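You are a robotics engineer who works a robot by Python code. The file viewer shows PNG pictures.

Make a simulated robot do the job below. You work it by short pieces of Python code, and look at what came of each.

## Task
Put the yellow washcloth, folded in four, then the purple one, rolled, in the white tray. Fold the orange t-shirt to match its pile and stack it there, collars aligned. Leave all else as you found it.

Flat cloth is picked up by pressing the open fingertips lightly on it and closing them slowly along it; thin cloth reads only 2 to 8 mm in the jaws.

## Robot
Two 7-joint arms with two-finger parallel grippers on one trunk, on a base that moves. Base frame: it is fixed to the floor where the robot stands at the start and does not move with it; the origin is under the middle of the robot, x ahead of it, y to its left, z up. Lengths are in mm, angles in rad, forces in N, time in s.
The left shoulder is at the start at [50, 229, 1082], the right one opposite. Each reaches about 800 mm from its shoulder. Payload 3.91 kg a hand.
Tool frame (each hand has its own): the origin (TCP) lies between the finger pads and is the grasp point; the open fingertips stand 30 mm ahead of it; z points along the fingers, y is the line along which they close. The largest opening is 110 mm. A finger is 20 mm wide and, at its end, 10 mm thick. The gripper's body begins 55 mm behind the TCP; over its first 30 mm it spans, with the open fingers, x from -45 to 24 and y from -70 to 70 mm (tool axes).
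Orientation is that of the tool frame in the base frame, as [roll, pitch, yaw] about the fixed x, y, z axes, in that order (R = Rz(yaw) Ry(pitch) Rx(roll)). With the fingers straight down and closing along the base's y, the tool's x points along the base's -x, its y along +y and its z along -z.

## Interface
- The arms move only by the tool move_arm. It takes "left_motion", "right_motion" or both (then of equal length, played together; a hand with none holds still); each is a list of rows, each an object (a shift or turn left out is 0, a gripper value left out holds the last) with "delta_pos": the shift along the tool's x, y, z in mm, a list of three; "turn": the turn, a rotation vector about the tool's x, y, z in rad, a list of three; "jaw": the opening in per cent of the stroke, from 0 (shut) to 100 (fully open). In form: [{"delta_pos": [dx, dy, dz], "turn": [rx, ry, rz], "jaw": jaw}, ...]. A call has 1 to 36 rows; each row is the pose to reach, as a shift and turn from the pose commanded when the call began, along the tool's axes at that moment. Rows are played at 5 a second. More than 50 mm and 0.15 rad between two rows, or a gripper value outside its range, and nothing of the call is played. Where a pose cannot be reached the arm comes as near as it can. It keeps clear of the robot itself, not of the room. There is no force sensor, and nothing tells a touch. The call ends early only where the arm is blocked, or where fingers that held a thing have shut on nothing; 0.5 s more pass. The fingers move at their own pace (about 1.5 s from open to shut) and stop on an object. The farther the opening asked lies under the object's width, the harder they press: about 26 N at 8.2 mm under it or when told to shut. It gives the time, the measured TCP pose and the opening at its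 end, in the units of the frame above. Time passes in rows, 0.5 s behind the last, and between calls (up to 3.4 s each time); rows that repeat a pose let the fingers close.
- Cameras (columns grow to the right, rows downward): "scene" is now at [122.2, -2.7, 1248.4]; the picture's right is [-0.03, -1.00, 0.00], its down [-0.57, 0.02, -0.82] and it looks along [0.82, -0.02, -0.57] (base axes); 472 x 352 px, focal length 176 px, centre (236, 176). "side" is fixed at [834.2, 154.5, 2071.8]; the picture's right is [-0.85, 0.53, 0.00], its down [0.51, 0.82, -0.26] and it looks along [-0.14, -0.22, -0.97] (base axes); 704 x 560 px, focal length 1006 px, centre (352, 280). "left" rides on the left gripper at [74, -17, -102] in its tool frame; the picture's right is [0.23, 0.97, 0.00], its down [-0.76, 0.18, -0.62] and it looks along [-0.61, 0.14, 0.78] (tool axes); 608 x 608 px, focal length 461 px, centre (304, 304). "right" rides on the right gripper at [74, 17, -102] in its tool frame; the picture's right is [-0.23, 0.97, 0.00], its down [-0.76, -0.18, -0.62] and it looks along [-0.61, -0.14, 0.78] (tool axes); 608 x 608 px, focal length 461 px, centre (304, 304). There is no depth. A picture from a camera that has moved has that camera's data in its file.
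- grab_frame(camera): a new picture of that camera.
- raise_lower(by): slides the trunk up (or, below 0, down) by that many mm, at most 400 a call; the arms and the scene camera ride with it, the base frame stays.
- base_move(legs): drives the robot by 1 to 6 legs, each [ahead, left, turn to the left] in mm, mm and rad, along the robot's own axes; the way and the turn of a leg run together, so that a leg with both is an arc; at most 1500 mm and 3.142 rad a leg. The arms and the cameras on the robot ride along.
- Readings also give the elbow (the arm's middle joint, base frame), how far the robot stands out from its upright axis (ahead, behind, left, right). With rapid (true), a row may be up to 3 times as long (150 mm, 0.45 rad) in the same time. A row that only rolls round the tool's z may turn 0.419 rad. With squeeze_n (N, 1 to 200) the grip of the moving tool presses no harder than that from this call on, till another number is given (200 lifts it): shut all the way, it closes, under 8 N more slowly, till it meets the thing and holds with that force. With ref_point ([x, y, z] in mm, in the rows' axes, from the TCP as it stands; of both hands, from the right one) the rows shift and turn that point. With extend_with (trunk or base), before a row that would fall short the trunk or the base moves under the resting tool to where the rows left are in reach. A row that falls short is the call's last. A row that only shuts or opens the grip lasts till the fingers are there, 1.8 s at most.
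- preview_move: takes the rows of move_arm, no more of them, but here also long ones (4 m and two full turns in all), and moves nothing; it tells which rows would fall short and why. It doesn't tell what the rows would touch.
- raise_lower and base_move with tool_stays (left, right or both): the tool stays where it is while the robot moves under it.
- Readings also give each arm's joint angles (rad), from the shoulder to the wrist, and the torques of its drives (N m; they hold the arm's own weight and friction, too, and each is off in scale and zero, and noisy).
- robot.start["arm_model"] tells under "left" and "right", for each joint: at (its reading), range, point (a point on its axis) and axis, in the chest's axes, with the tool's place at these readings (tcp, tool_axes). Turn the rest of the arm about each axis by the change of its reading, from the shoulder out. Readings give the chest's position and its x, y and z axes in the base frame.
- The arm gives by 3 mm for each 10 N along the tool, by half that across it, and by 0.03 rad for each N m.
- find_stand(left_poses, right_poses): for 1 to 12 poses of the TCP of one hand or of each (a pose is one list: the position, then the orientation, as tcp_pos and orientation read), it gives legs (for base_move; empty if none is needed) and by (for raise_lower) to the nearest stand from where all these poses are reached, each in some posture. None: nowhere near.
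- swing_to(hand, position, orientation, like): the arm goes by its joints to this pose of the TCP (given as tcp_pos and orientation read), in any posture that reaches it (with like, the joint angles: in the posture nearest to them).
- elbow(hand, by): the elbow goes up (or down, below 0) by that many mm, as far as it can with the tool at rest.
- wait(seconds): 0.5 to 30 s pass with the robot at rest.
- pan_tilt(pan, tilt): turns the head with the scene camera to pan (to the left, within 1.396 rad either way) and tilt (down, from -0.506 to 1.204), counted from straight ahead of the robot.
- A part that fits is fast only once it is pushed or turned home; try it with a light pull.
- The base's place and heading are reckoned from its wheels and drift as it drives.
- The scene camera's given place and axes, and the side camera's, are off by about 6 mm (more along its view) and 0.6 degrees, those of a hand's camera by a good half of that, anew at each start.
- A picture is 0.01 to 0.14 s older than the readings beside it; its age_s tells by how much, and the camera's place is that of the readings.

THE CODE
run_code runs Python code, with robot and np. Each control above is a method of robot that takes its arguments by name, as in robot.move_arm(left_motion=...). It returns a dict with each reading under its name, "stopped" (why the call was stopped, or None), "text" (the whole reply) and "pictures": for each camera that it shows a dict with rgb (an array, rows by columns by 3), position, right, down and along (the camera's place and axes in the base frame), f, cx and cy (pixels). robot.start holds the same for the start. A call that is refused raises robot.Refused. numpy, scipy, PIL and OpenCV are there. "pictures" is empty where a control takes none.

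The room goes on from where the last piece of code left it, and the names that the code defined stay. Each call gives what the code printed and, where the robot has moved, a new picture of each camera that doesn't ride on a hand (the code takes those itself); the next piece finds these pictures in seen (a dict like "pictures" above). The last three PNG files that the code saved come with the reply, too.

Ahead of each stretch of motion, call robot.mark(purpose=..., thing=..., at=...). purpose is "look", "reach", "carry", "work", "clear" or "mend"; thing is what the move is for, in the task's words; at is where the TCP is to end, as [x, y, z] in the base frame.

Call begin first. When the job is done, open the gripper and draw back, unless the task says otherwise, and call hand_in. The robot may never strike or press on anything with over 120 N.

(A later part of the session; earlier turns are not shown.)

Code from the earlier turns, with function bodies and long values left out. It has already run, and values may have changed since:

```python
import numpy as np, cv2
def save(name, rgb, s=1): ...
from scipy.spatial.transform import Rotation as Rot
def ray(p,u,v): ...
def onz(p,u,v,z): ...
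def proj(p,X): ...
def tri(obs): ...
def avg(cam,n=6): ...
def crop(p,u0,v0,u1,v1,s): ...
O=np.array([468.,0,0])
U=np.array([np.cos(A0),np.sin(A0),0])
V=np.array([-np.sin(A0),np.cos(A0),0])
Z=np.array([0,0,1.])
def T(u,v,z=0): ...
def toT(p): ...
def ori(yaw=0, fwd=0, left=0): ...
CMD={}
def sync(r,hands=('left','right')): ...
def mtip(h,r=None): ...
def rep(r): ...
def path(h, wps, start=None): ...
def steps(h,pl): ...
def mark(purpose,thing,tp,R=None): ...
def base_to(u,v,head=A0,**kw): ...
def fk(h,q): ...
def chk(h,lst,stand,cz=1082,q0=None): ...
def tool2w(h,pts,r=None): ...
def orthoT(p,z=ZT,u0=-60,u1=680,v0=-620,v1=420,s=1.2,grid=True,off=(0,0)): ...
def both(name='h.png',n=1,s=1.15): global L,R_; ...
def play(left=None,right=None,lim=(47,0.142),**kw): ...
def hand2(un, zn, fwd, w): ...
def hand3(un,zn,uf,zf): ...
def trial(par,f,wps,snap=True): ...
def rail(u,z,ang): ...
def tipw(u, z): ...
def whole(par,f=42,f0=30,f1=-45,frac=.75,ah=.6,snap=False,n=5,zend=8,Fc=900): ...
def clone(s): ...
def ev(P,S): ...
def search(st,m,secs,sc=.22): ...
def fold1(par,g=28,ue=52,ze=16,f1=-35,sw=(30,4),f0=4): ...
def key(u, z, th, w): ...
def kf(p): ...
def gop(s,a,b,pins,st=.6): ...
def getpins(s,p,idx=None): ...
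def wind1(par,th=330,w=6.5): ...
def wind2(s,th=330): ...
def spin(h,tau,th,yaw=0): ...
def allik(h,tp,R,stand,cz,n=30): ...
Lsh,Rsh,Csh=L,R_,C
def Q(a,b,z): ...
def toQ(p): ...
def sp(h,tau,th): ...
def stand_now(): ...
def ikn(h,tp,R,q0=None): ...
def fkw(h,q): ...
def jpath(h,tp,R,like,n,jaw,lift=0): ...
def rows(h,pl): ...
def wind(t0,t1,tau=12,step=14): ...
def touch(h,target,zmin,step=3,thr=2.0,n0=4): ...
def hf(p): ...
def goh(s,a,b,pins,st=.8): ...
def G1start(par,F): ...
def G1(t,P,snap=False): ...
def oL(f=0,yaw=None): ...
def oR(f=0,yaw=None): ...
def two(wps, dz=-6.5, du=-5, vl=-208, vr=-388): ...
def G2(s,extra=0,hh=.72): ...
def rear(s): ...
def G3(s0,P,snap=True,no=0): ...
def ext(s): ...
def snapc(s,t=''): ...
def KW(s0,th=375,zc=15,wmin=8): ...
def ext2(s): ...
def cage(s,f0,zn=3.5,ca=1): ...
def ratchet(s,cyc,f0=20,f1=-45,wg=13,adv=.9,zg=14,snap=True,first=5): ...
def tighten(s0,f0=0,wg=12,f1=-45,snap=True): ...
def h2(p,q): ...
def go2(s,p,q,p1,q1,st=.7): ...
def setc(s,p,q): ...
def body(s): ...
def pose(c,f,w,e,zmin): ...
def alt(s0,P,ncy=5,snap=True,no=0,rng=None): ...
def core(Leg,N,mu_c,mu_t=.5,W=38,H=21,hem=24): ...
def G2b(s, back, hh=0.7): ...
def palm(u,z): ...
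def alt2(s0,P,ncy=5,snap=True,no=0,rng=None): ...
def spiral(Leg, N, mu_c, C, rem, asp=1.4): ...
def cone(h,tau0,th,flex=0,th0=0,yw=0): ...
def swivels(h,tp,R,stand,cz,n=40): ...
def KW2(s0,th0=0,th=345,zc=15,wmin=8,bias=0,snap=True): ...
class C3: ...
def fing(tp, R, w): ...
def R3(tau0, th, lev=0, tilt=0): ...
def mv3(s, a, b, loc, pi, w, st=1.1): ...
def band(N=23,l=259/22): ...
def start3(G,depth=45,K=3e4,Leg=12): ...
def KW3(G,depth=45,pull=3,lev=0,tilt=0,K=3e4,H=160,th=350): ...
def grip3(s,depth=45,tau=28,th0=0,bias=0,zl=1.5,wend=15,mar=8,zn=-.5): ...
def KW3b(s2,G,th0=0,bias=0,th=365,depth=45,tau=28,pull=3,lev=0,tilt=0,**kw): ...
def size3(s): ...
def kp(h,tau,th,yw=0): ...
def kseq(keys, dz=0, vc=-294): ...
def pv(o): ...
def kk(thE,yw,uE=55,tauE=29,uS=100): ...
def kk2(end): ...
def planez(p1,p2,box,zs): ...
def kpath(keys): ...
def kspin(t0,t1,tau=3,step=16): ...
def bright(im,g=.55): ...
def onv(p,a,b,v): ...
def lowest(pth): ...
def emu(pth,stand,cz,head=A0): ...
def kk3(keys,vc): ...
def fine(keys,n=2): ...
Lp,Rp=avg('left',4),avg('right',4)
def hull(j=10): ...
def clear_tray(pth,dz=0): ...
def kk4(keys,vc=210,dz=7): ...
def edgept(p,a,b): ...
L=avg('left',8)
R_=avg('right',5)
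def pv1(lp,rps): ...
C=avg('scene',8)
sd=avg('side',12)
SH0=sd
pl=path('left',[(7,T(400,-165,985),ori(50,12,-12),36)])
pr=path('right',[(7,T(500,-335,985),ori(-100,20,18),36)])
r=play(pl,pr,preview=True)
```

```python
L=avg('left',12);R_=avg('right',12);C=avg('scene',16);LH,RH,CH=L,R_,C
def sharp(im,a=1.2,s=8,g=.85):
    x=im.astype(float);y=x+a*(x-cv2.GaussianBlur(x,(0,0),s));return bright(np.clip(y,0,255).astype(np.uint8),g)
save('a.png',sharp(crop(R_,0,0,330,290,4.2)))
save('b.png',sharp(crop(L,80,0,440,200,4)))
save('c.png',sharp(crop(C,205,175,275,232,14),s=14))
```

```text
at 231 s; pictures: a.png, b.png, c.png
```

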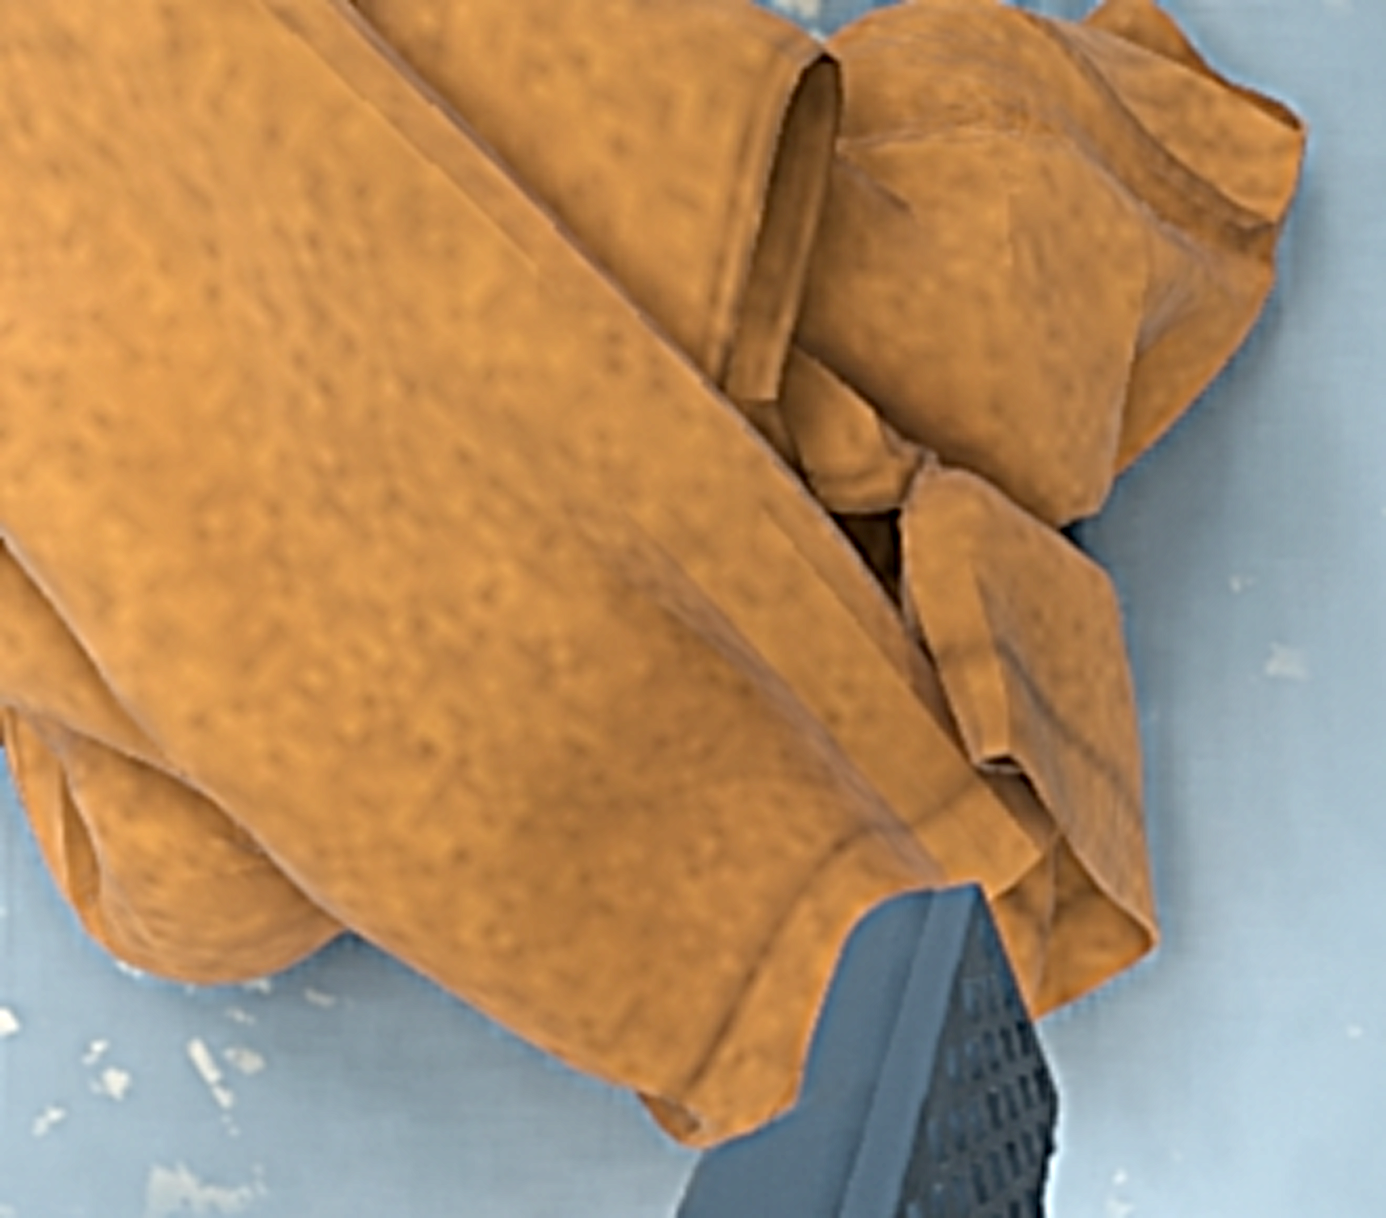

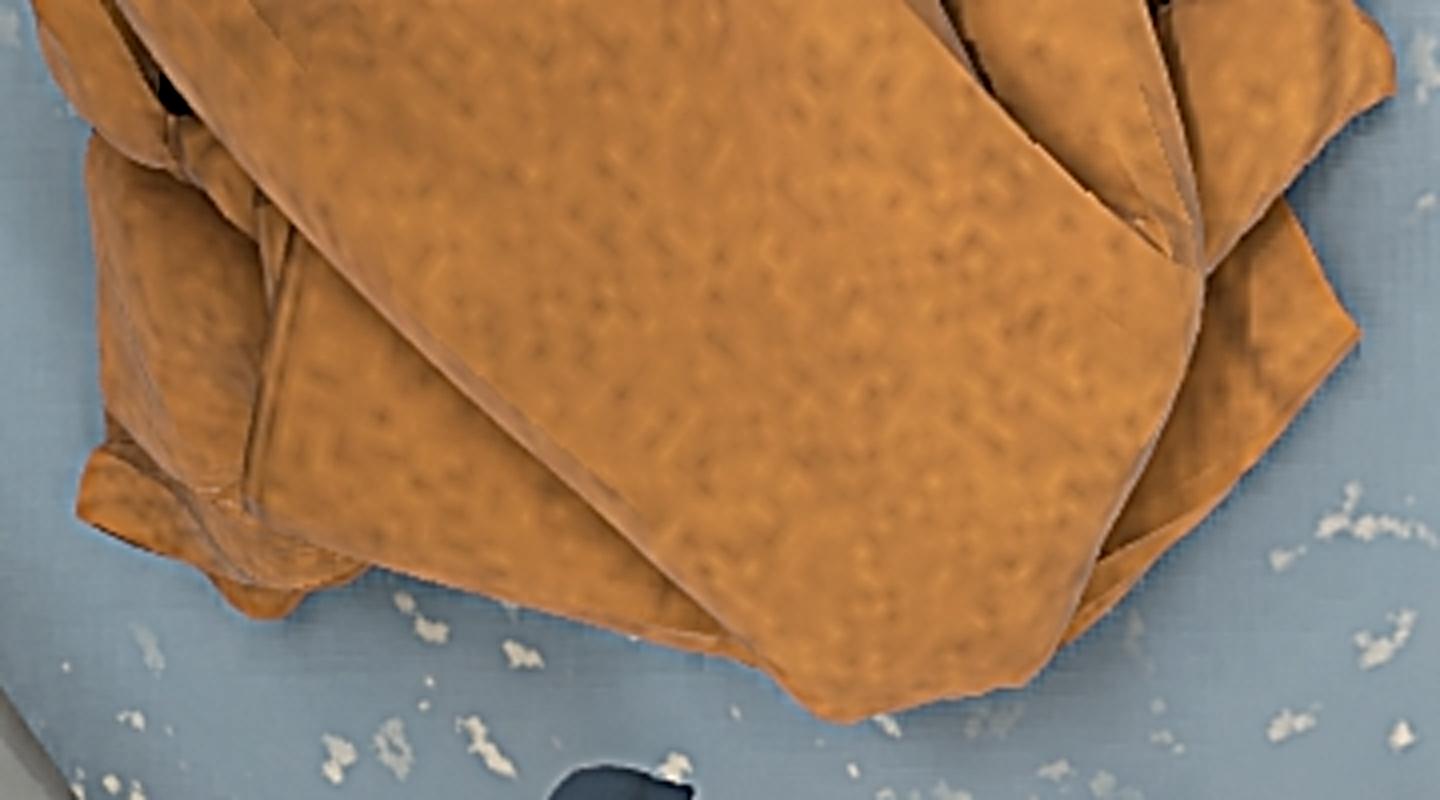

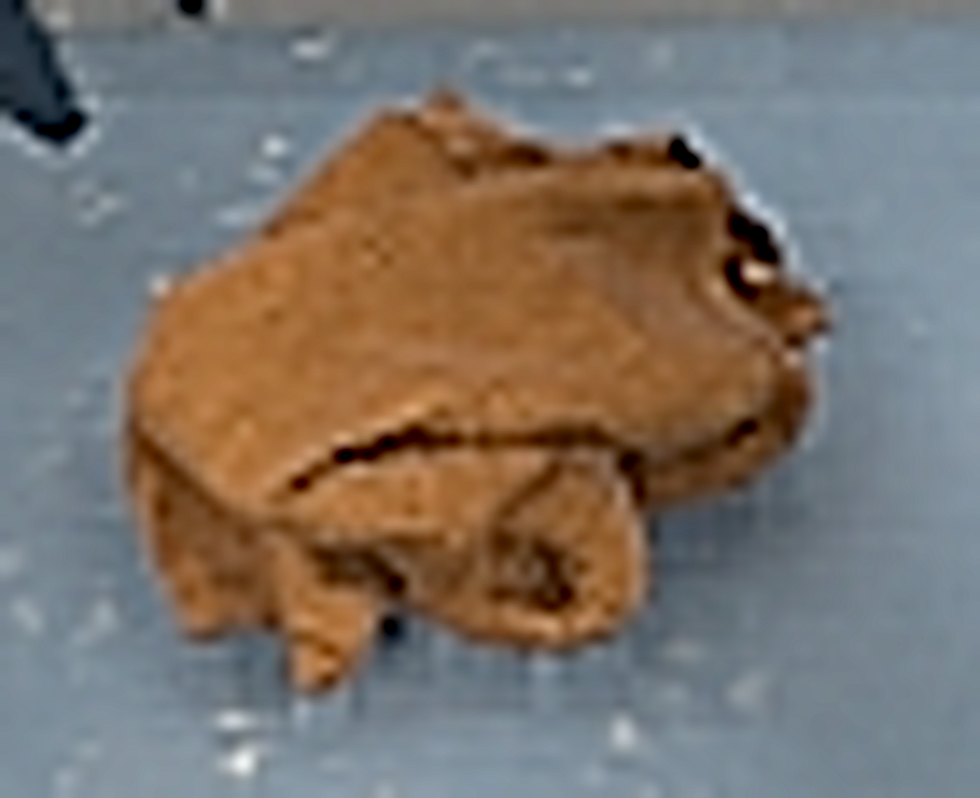

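```python
def sp_(u,v,z=830): return proj(SH0,T(u,v,z))
for nm,obs in (('peak',[(R_,196.4,13.1),(L,141.5,127)]),('peak+side',[(R_,196.4,13.1),(SH0,*sp_(511,-246))]),
               ('cuff low',[(R_,172,92),(L,153,57)]),('collar tip',[(R_,310,30),(L,99.5,128)]),('collar tip2',[(R_,270,0),(L,147,154)]),
               ('hem fold',[(R_,222,109),(L,124,38)]),('hem corner',[(R_,275,223),(SH0,*sp_(506,-347))]),('hem corner2',[(R_,167,272),(SH0,*sp_(432,-352))]),
               ('left end',[(L,290,180),(SH0,*sp_(452,-172))])):
    X,e=tri(obs);print(nm,np.round(toT(X)),e)
```

```text
peak [ 510. -229.  878.] [array([  1. , -10.8]), array([ 0.5, -8.3])]
peak+side [ 507. -233.  876.] [array([-1.6,  0.6]), array([-0.6,  0.5])]
cuff low [ 484. -256.  872.] [array([  1.1, -10.5]), array([ -0. , -10.4])]
collar tip [ 575. -246.  833.] [array([ 1.6, -7.5]), array([ 0.3, -5.9])]
collar tip2 [ 563. -218.  817.] [array([ 1.5, -9.9]), array([ 0.5, -7.2])]
hem fold [ 504. -272.  859.] [array([ 0.9, -5.1]), array([-0. , -5.3])]
hem corner [ 507. -346.  832.] [array([-1.4,  0.6]), array([-0.7,  0.5])]
hem corner2 [ 432. -347.  842.] [array([-0.8,  1.6]), array([-0.3,  0.9])]
left end [ 450. -163.  868.] [array([-0.5, -0.1]), array([0.3, 0.1])]
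at 231 s; pictures: none, as the robot has not moved
```

```python
RS=ori(0,25,0)
pl=path('left',[(7,T(470,-226,925),RS,62)]);pr=path('right',[(7,T(380,-450,1000),ori(-90,10,30),36)])
mark('reach','orange t-shirt',T(494,-230,865),RS);play(pl,pr);both(n=4)
save('a.png',sharp(crop(L,130,0,480,300,3.6)))
```

```text
t 233.2 stopped None base [325.6, -252.6, 0.097] chest z 1158.7
  left tip(T) [ 470.   -226.31  925.93] err [ 0.03 -0.31  0.93] open 62.3 q [1.592, 0.122, -1.73, 1.112, 1.274, -1.213, 1.072] tq [17.0, 0.52, 4.94, -1.0, -0.27, 0.09, -0.12]
  right tip(T) [ 379.01 -449.46 1000.49] err [-1.04  0.44  0.49] open 37.1 q [0.969, 0.637, -0.459, 1.513, 1.358, -1.773, 2.087] tq [14.28, 2.48, 4.32, 2.49, 0.27, 0.44, 0.03]
at 233 s; pictures: scene, side, h.png, a.png
```

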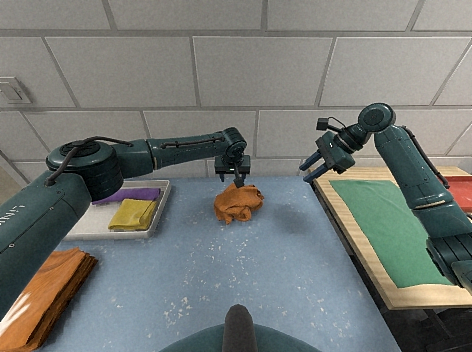

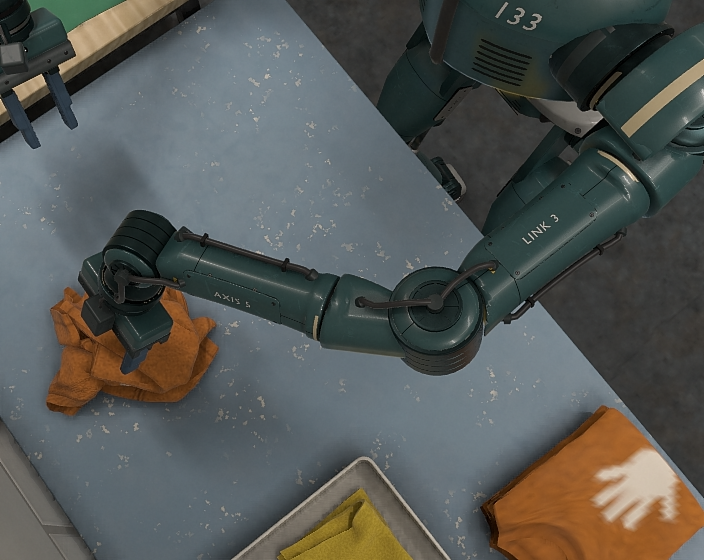

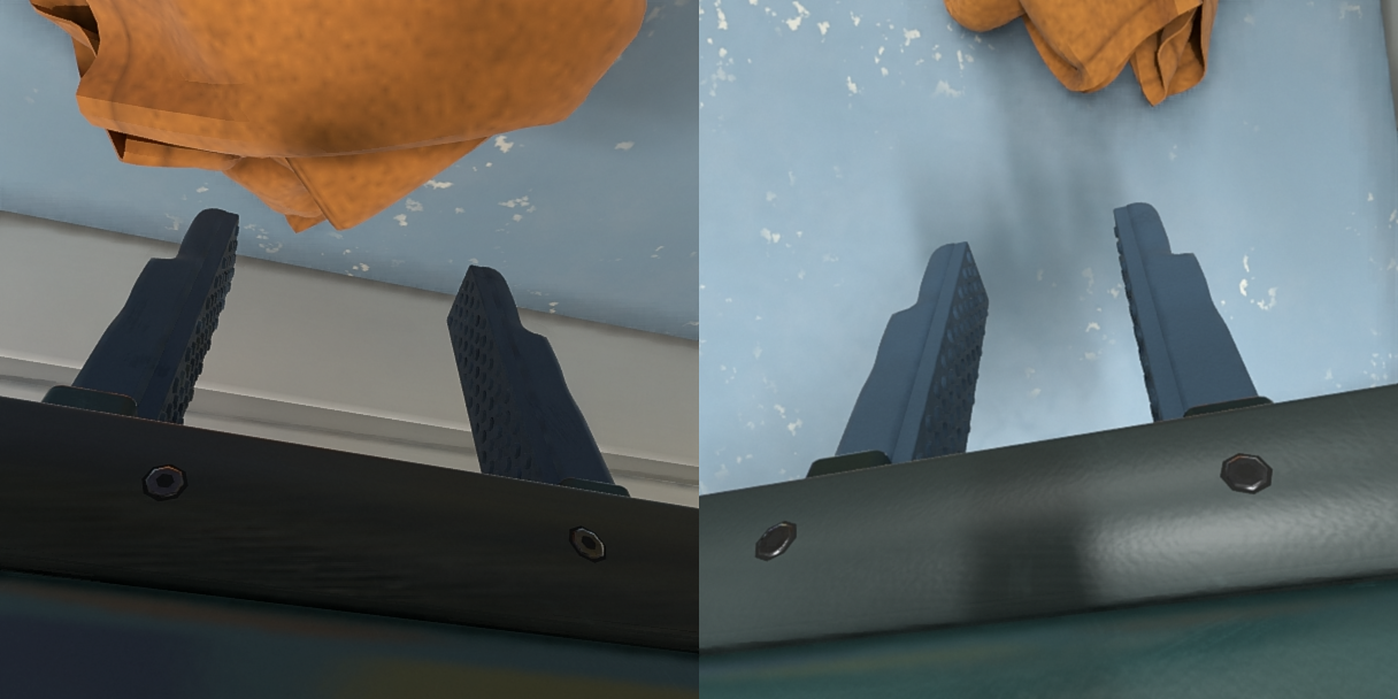

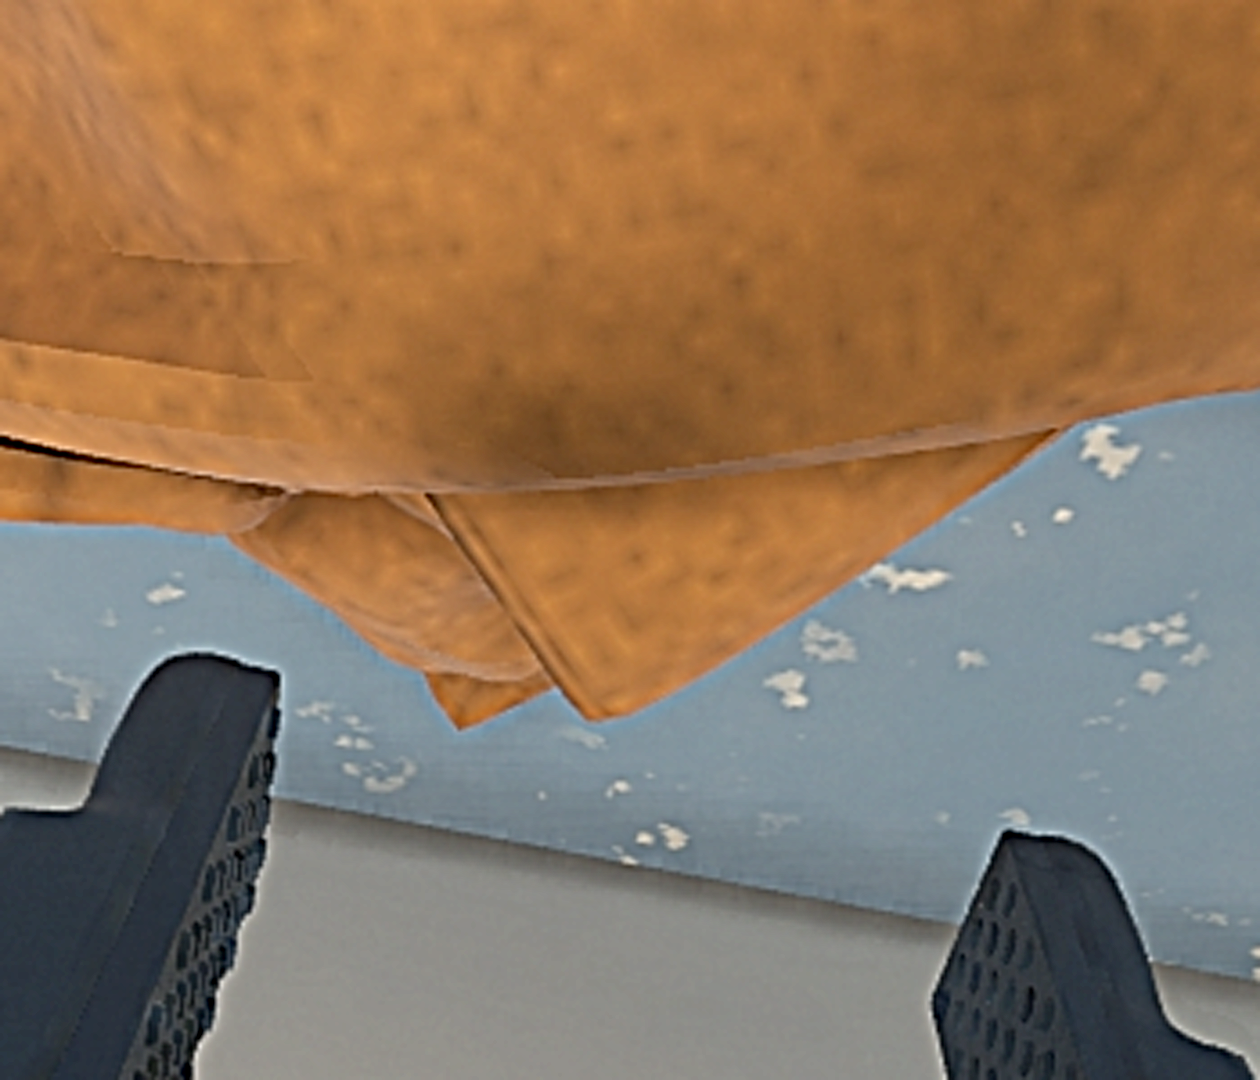

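```python
X,e=tri([(L,130+592/3.6,720/3.6),(LH,141.5,127)]);print(np.round(toT(X),1),e)
X2,e=tri([(L,130+430/3.6,494/3.6),(LH,153,57)]);print(np.round(toT(X2),1),e)
print([np.round(toT(onz(L,130+a/3.6,b/3.6,toT(X)[2]-4))) for a,b in((430,494),(700,690),(870,575),(1060,428),(700,470))])
```

```text
[ 515.4 -226.1  875.5] [array([ 0.5, -0.2]), array([-0.4, -0.2])]
[ 485.4 -250.8  874.4] [array([-1.3,  0.5]), array([1. , 0.8])]
[array([ 488., -250.,  871.]), array([ 510., -214.,  871.]), array([ 485., -200.,  871.]), array([ 460., -188.,  871.]), array([ 476., -222.,  871.])]
at 233 s; pictures: none, as the robot has not moved
```

```python
pl=path('left',[(2,T(490,-226,885),None,58),(2,T(501,-226,857),None,56),(6,T(501,-226,857),None,6),(2,None,None,0)])
play(pl);both()
```

```text
t 237.4 stopped None base [325.6, -252.7, 0.097] chest z 1158.7
  left tip(T) [ 500.96 -225.37  858.09] err [-0.1   0.62  1.09] open 4.1 q [1.447, 0.009, -1.731, 0.815, 1.237, -1.087, 0.935] tq [17.85, -0.02, 3.58, -0.77, -0.3, 0.14, -0.1]
  right tip(T) [ 379.34 -449.7  1000.38] err [-0.69  0.23  0.38] open 37.1 q [0.969, 0.635, -0.459, 1.511, 1.356, -1.775, 2.089] tq [13.65, 2.69, 4.7, 3.14, 0.36, 0.5, -0.04]
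at 239 s; pictures: scene, side, h.png
```

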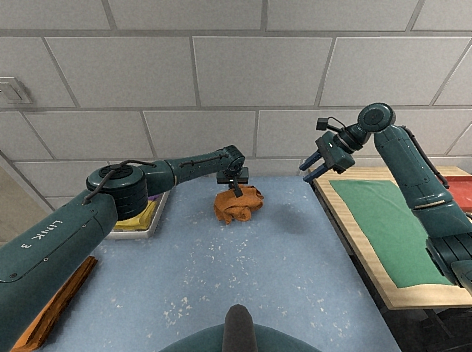

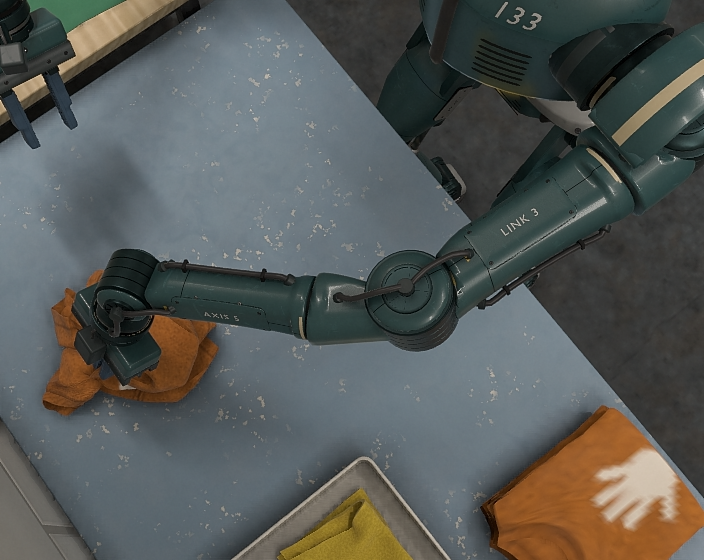

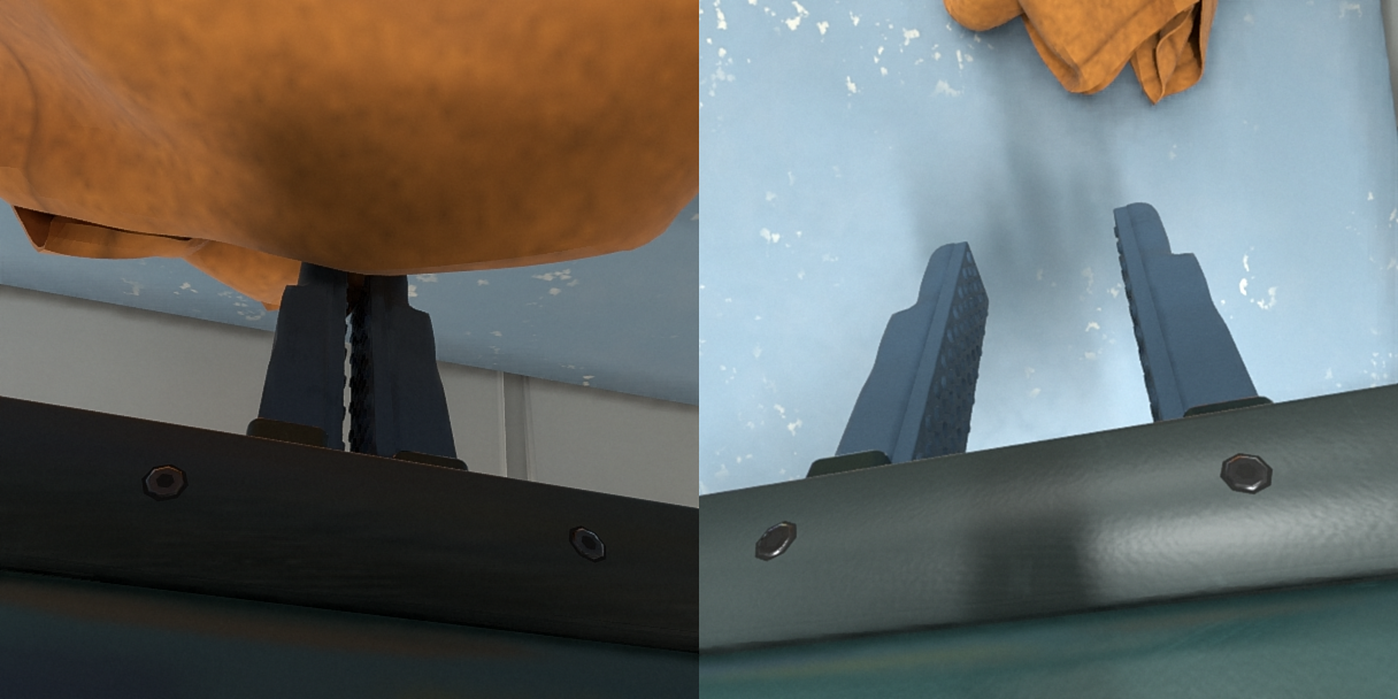

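```python
pl=path('left',[(5,T(490,-226,1000),ori(0,35,-5),0),(6,T(440,-225,1220),ori(0,60,-10),0),(5,T(400,-225,1380),ori(0,72,-10),0)])
r=play(pl,preview=True)
if 'every row' in r['text']:
    mark('work','orange t-shirt',pl[-1][0],pl[-1][1]);play(pl);both();C=avg('scene',6);save('c.png',sharp(crop(C,160,0,320,240,5)))
```

```text
{'left': (np.float64(38.4), 0.074)} 16
every row is in reach
t 242.4 stopped None base [325.6, -252.7, 0.097] chest z 1159.6
  left tip(T) [ 400.11 -224.87 1380.64] err [0.09 0.14 0.64] open 4.0 q [2.243, 0.367, -1.466, 1.574, 1.087, -1.304, 1.197] tq [12.49, 1.83, 4.38, -3.16, -1.03, 0.43, -0.09]
  right tip(T) [ 379.44 -449.71 1000.28] err [-0.59  0.23  0.28] open 37.1 q [0.967, 0.635, -0.459, 1.511, 1.356, -1.773, 2.087] tq [13.57, 2.59, 4.66, 2.88, 0.34, 0.5, -0.02]
at 245 s; pictures: scene, side, h.png, c.png
```

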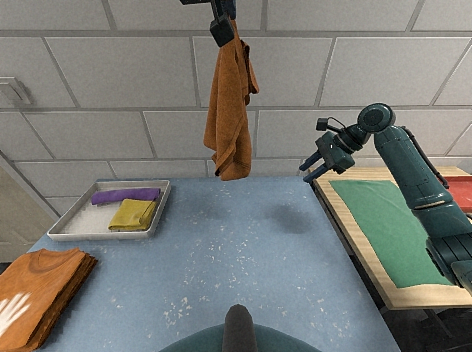

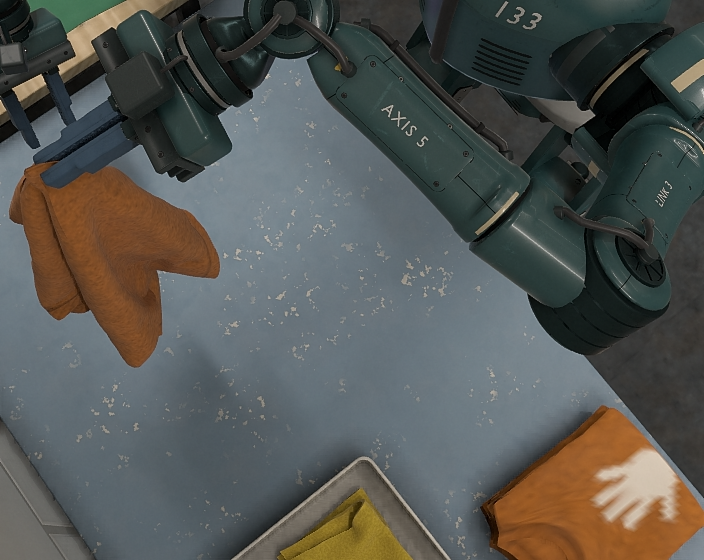

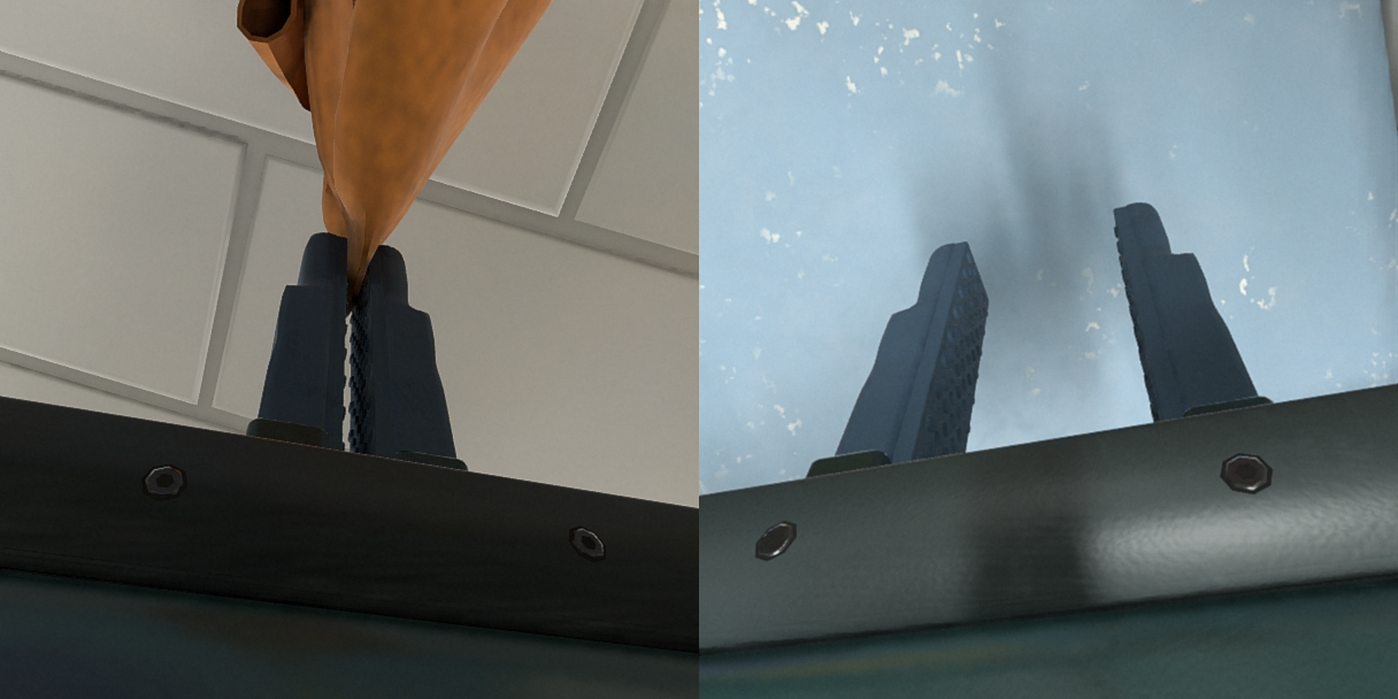

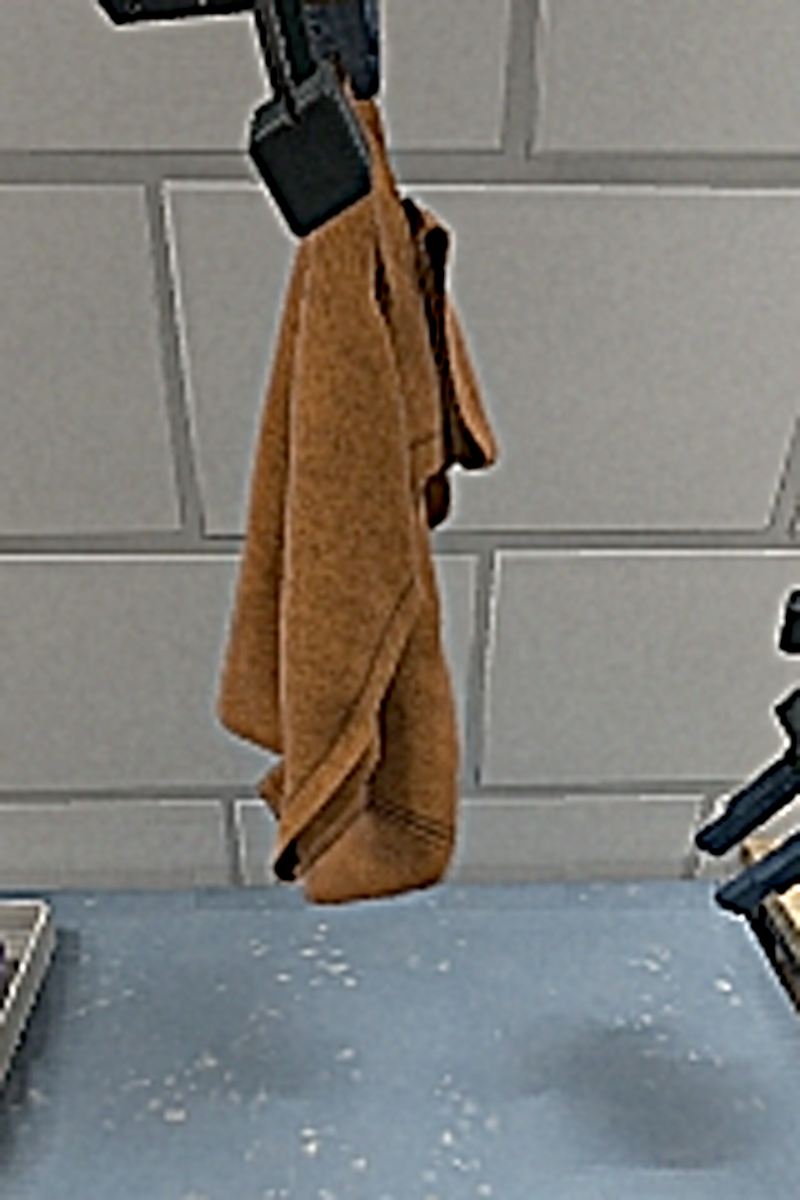

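```python
def onu(p,a,b,u):
    o,d=ray(p,a,b);return o+d*((u-toT(o)[0])/(d@U))
def orthoU(p,u,v0,v1,z0,z1,s):
    H=int((z1-z0)*s);W=int((v1-v0)*s);zs=z1-(np.arange(H)+.5)/s;vs=v1-(np.arange(W)+.5)/s;Zg,Vg=np.meshgrid(zs,vs,indexing='ij')
    uv=proj(p,O+U*u+Vg[...,None]*V+Zg[...,None]*Z).astype(np.float32);im=cv2.remap(np.ascontiguousarray(p['rgb']),uv[...,0]-.5,uv[...,1]-.5,cv2.INTER_CUBIC)
    for z in range(int(np.ceil(z0/50))*50,int(z1),50): cv2.putText(im,'-%d'%z,(0,int((z1-z)*s)+4),0,.45,(255,60,60),1)
    for v in range(int(np.ceil(v0/50))*50,int(v1),50): cv2.putText(im,'|%d'%v,(int((v1-v)*s)-2,12),0,.45,(255,60,60),1)
    return im
C=avg('scene',30);sd=avg('side',10)
save('a.png',sharp(orthoU(C,400,-340,-110,930,1400,2.8),1.0,10,.75))
save('b.png',sharp(crop(sd,0,150,240,380,5),1,8,.75))
print(toT(C['position']))
```

```text
[ -44.55 -237.06 1323.  ]
at 245 s; pictures: a.png, b.png
```

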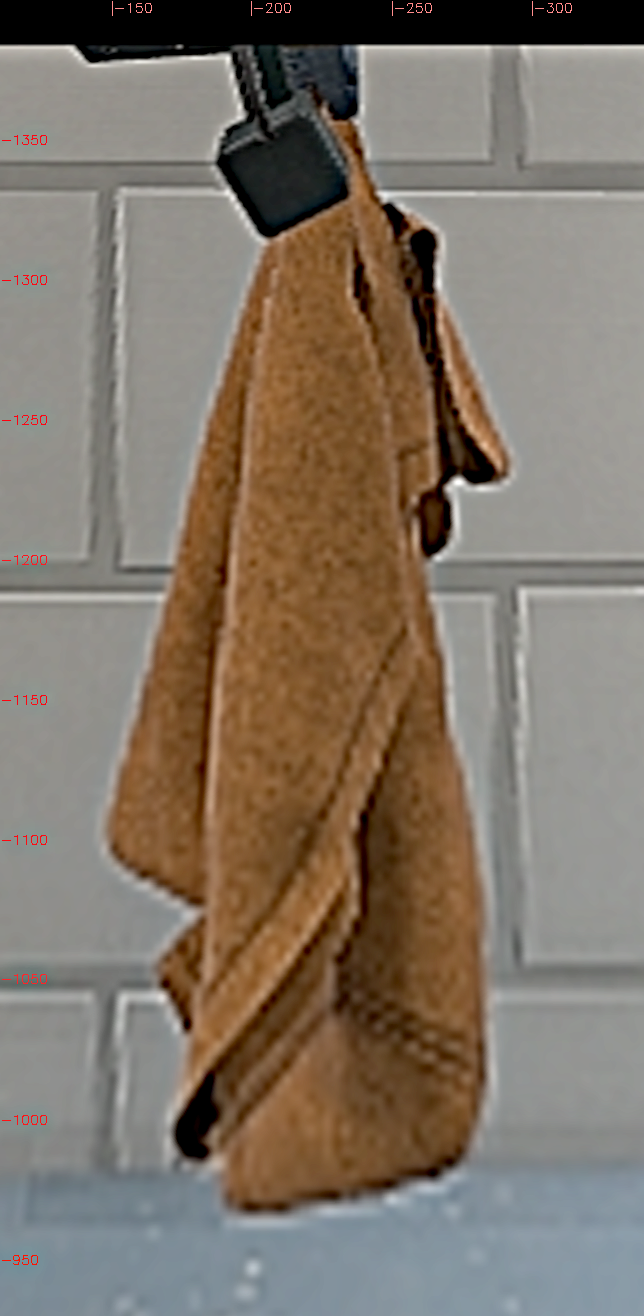

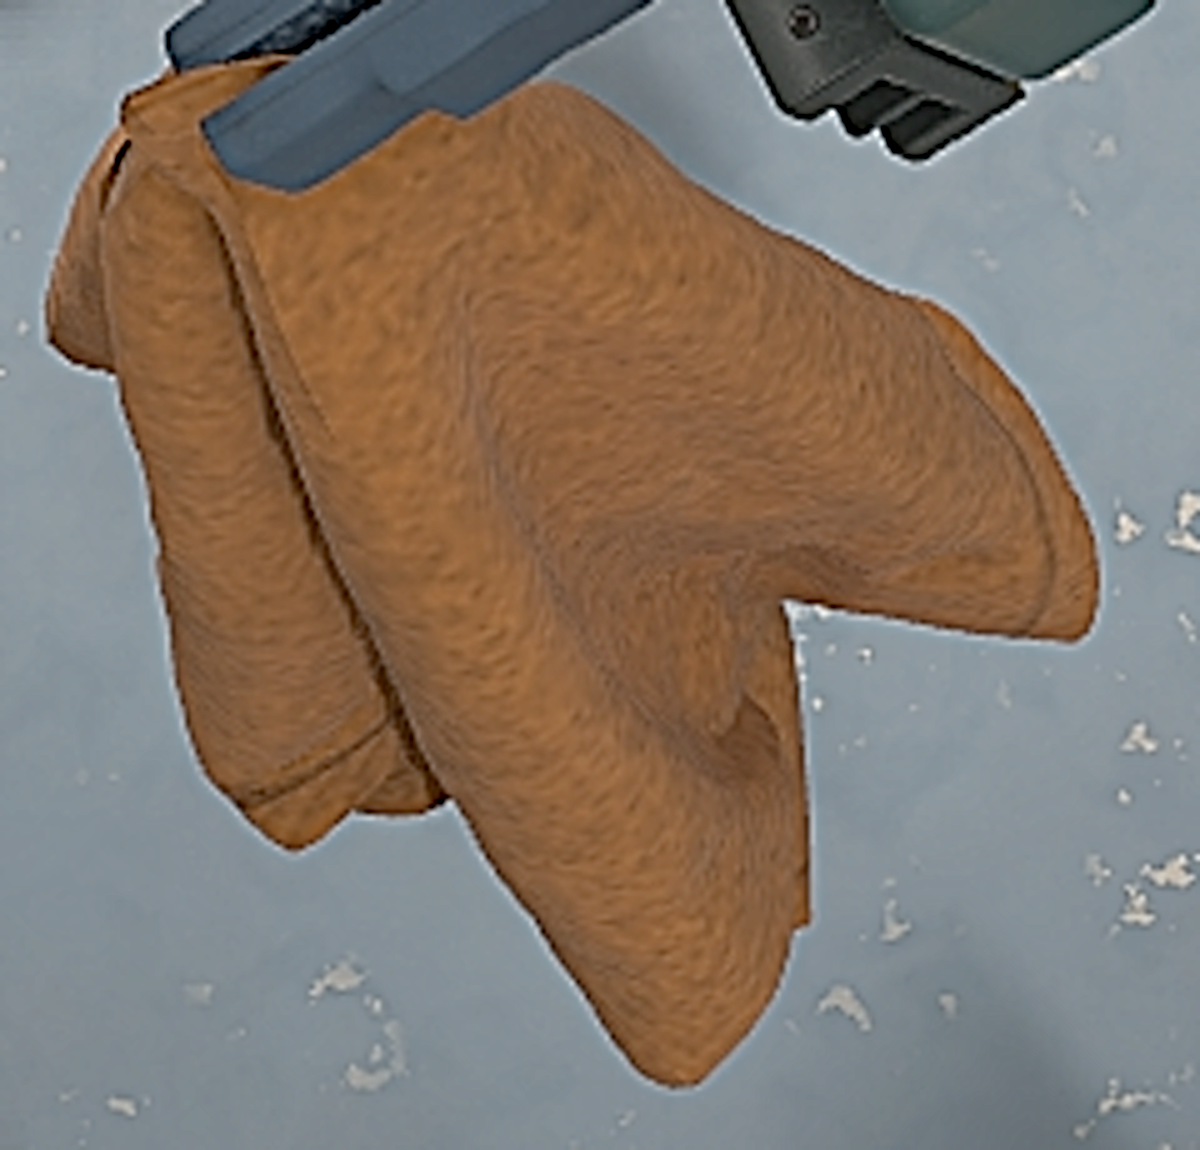

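```python
def cp(v,z,u=400): return proj(C,T(u,v,z))
for nm,obs in (('hem corner',[(C,*cp(-178,987)),(sd,217,278)]),('left pleat',[(C,*cp(-148,1097)),(sd,136,367)]),('tip',[(C,*cp(-166,1052)),(sd,59,320)]),('right flap',[(C,*cp(-291,1232)),(sd,10,215)]),('grip',[(C,*cp(-235,1360)),(sd,40,174)])):
    X,e=tri(obs);print(nm,np.round(toT(X)),e)
```

```text
hem corner [ 325. -188. 1044.] [array([ 0.1, -0. ]), array([0.2, 0.2])]
left pleat [ 443. -146. 1078.] [array([ 2. , -0.9]), array([5.5, 3.8])]
tip [ 464. -203. 1041.] [array([13.6, -7.5]), array([42.1, 26.3])]
right flap [ 447. -296. 1222.] [array([-0.4,  0.2]), array([-0.7, -0.9])]
grip [ 401. -238. 1361.] [array([ 1.4, -0.9]), array([2.3, 3.3])]
at 245 s; pictures: none, as the robot has not moved
```

```python
RH_=Rot.from_rotvec(Z*np.radians(-8))*ori(0,75,0)
pr=path('right',[(6,T(275,-330,1040),ori(-45,45,15),60),(6,T(255,-175,1075),RH_,76)])
r=play(right=pr,preview=True)
if 'every row' in r['text']:
    mark('reach','orange t-shirt',T(345,-182,1068),RH_);play(right=pr);both();C=avg('scene',6);save('c.png',sharp(crop(C,160,0,320,240,4)))
```

```text
{'right': (np.float64(16.9), 0.099)} 24
every row is in reach
t 250.8 stopped None base [325.6, -252.7, 0.097] chest z 1159.2
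  left tip(T) [ 399.94 -224.6  1380.74] err [-0.1   0.39  0.74] open 4.0 q [2.243, 0.367, -1.466, 1.573, 1.089, -1.304, 1.196] tq [12.94, 1.58, 4.66, -3.27, -0.98, 0.36, -0.11]
  right tip(T) [ 254.78 -175.25 1075.94] err [-0.2  -0.27  0.94] open 76.5 q [1.944, -0.194, -1.852, 2.018, 0.796, -2.011, 2.265] tq [9.55, 3.0, 5.0, -1.12, -0.68, -0.49, -0.02]
at 251 s; pictures: scene, side, h.png, c.png
```

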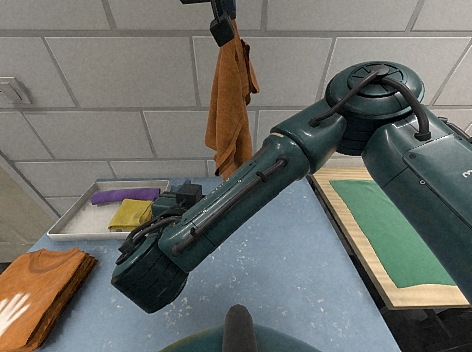

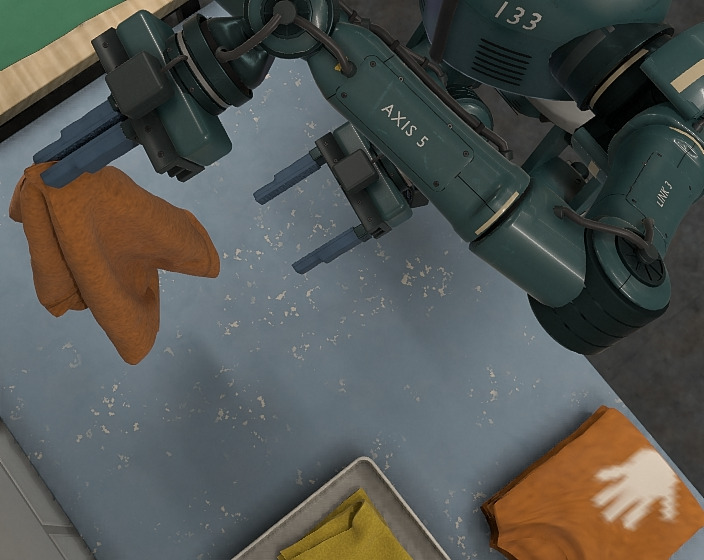

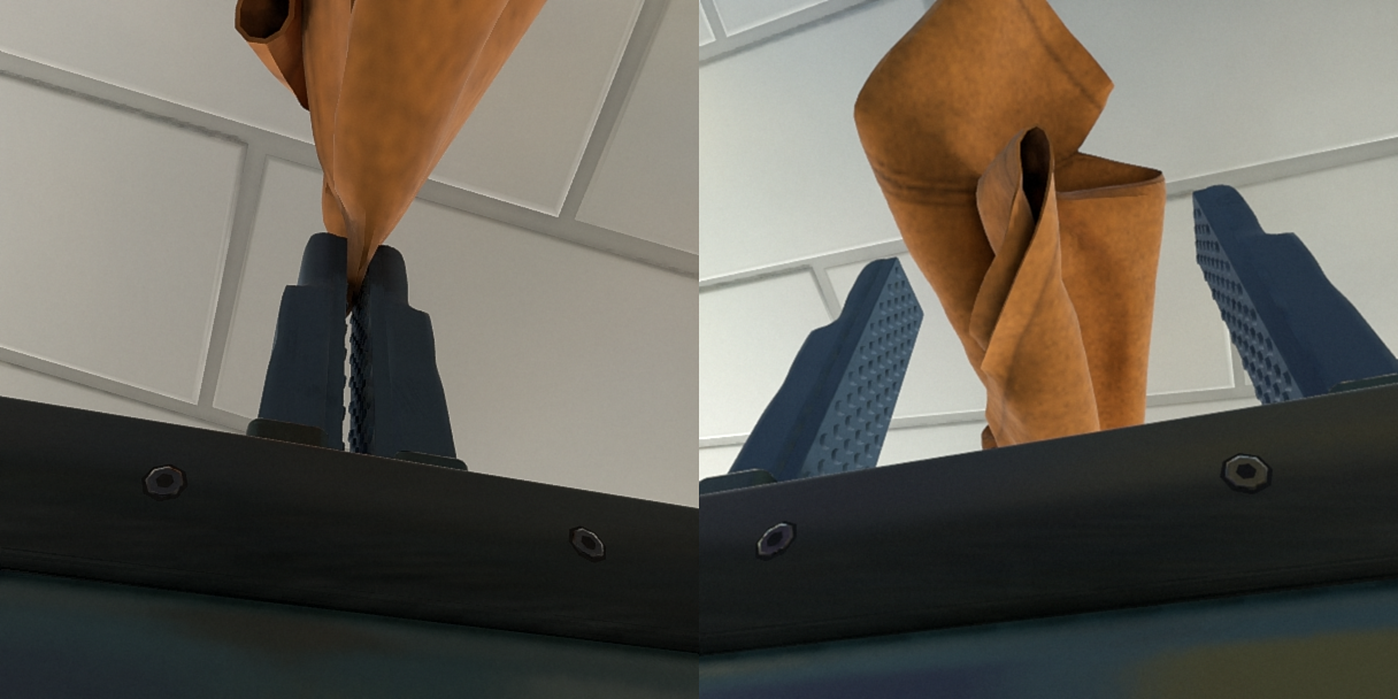

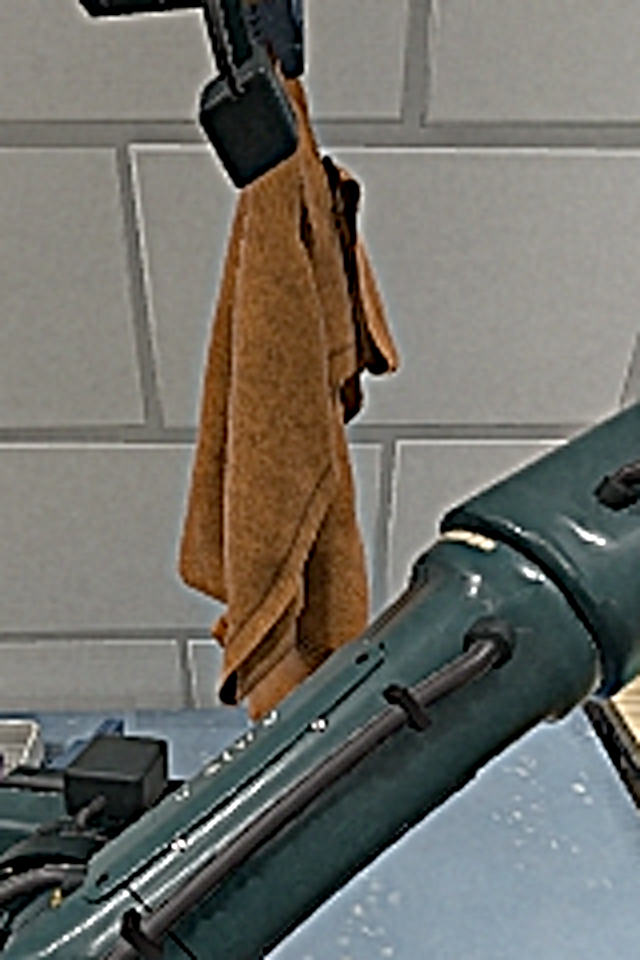

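```python
sd=avg('side',8);R_=avg('right',4);Rr=CMD['right'][1];tp=mtip('right')
f=[tp+Rr.apply([-10,sg*42,0]) for sg in(-1,1)];print([proj(sd,x) for x in f])
save('a.png',crop(sd,170,170,330,300,7))
X,e=tri([(R_,292,112),(sd,217,277)]);print(np.round(toT(X)),e)
```

```text
[array([253.75, 204.41]), array([292.55, 272.53])]
[ 325. -189. 1040.] [array([-3.8,  2.4]), array([0.7, 1.7])]
at 251 s; pictures: a.png
```

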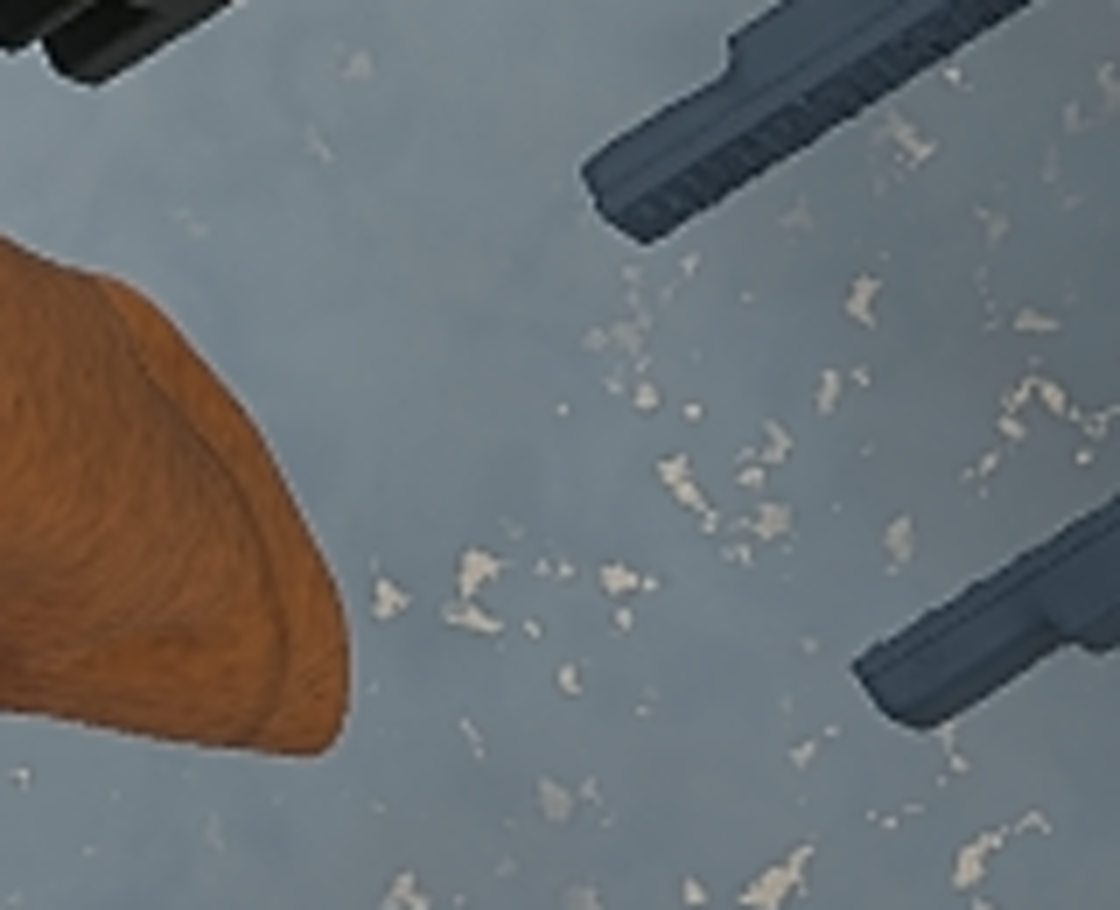

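```python
X,e=tri([(R_,292,112),(sd,216.5,283.5)]);X=toT(X);print(np.round(X),e)
g=T(X[0]+21,X[1]-5,X[2]+21)
pr=path('right',[(2,g-U*40+Z*6+V*5,None,70),(2,g,None,62),(6,g,None,6),(2,None,None,0)])
play(right=pr);both()
```

```text
[ 329. -186. 1039.] [array([ 2.2, -1.4]), array([-0.4, -0.9])]
t 255.3 stopped None base [325.6, -252.7, 0.097] chest z 1159.6
  left tip(T) [ 400.12 -224.72 1380.61] err [0.09 0.29 0.61] open 4.0 q [2.241, 0.367, -1.466, 1.574, 1.087, -1.304, 1.196] tq [12.87, 1.25, 4.6, -3.42, -0.98, 0.38, -0.11]
  right tip(T) [ 349.33 -191.78 1060.52] err [-0.39 -0.4   0.56] open 2.8 q [1.974, -0.099, -2.028, 1.85, 0.705, -1.707, 2.203] tq [12.23, 2.33, 4.81, -1.99, -0.76, -0.5, -0.02]
at 256 s; pictures: scene, side, h.png
```

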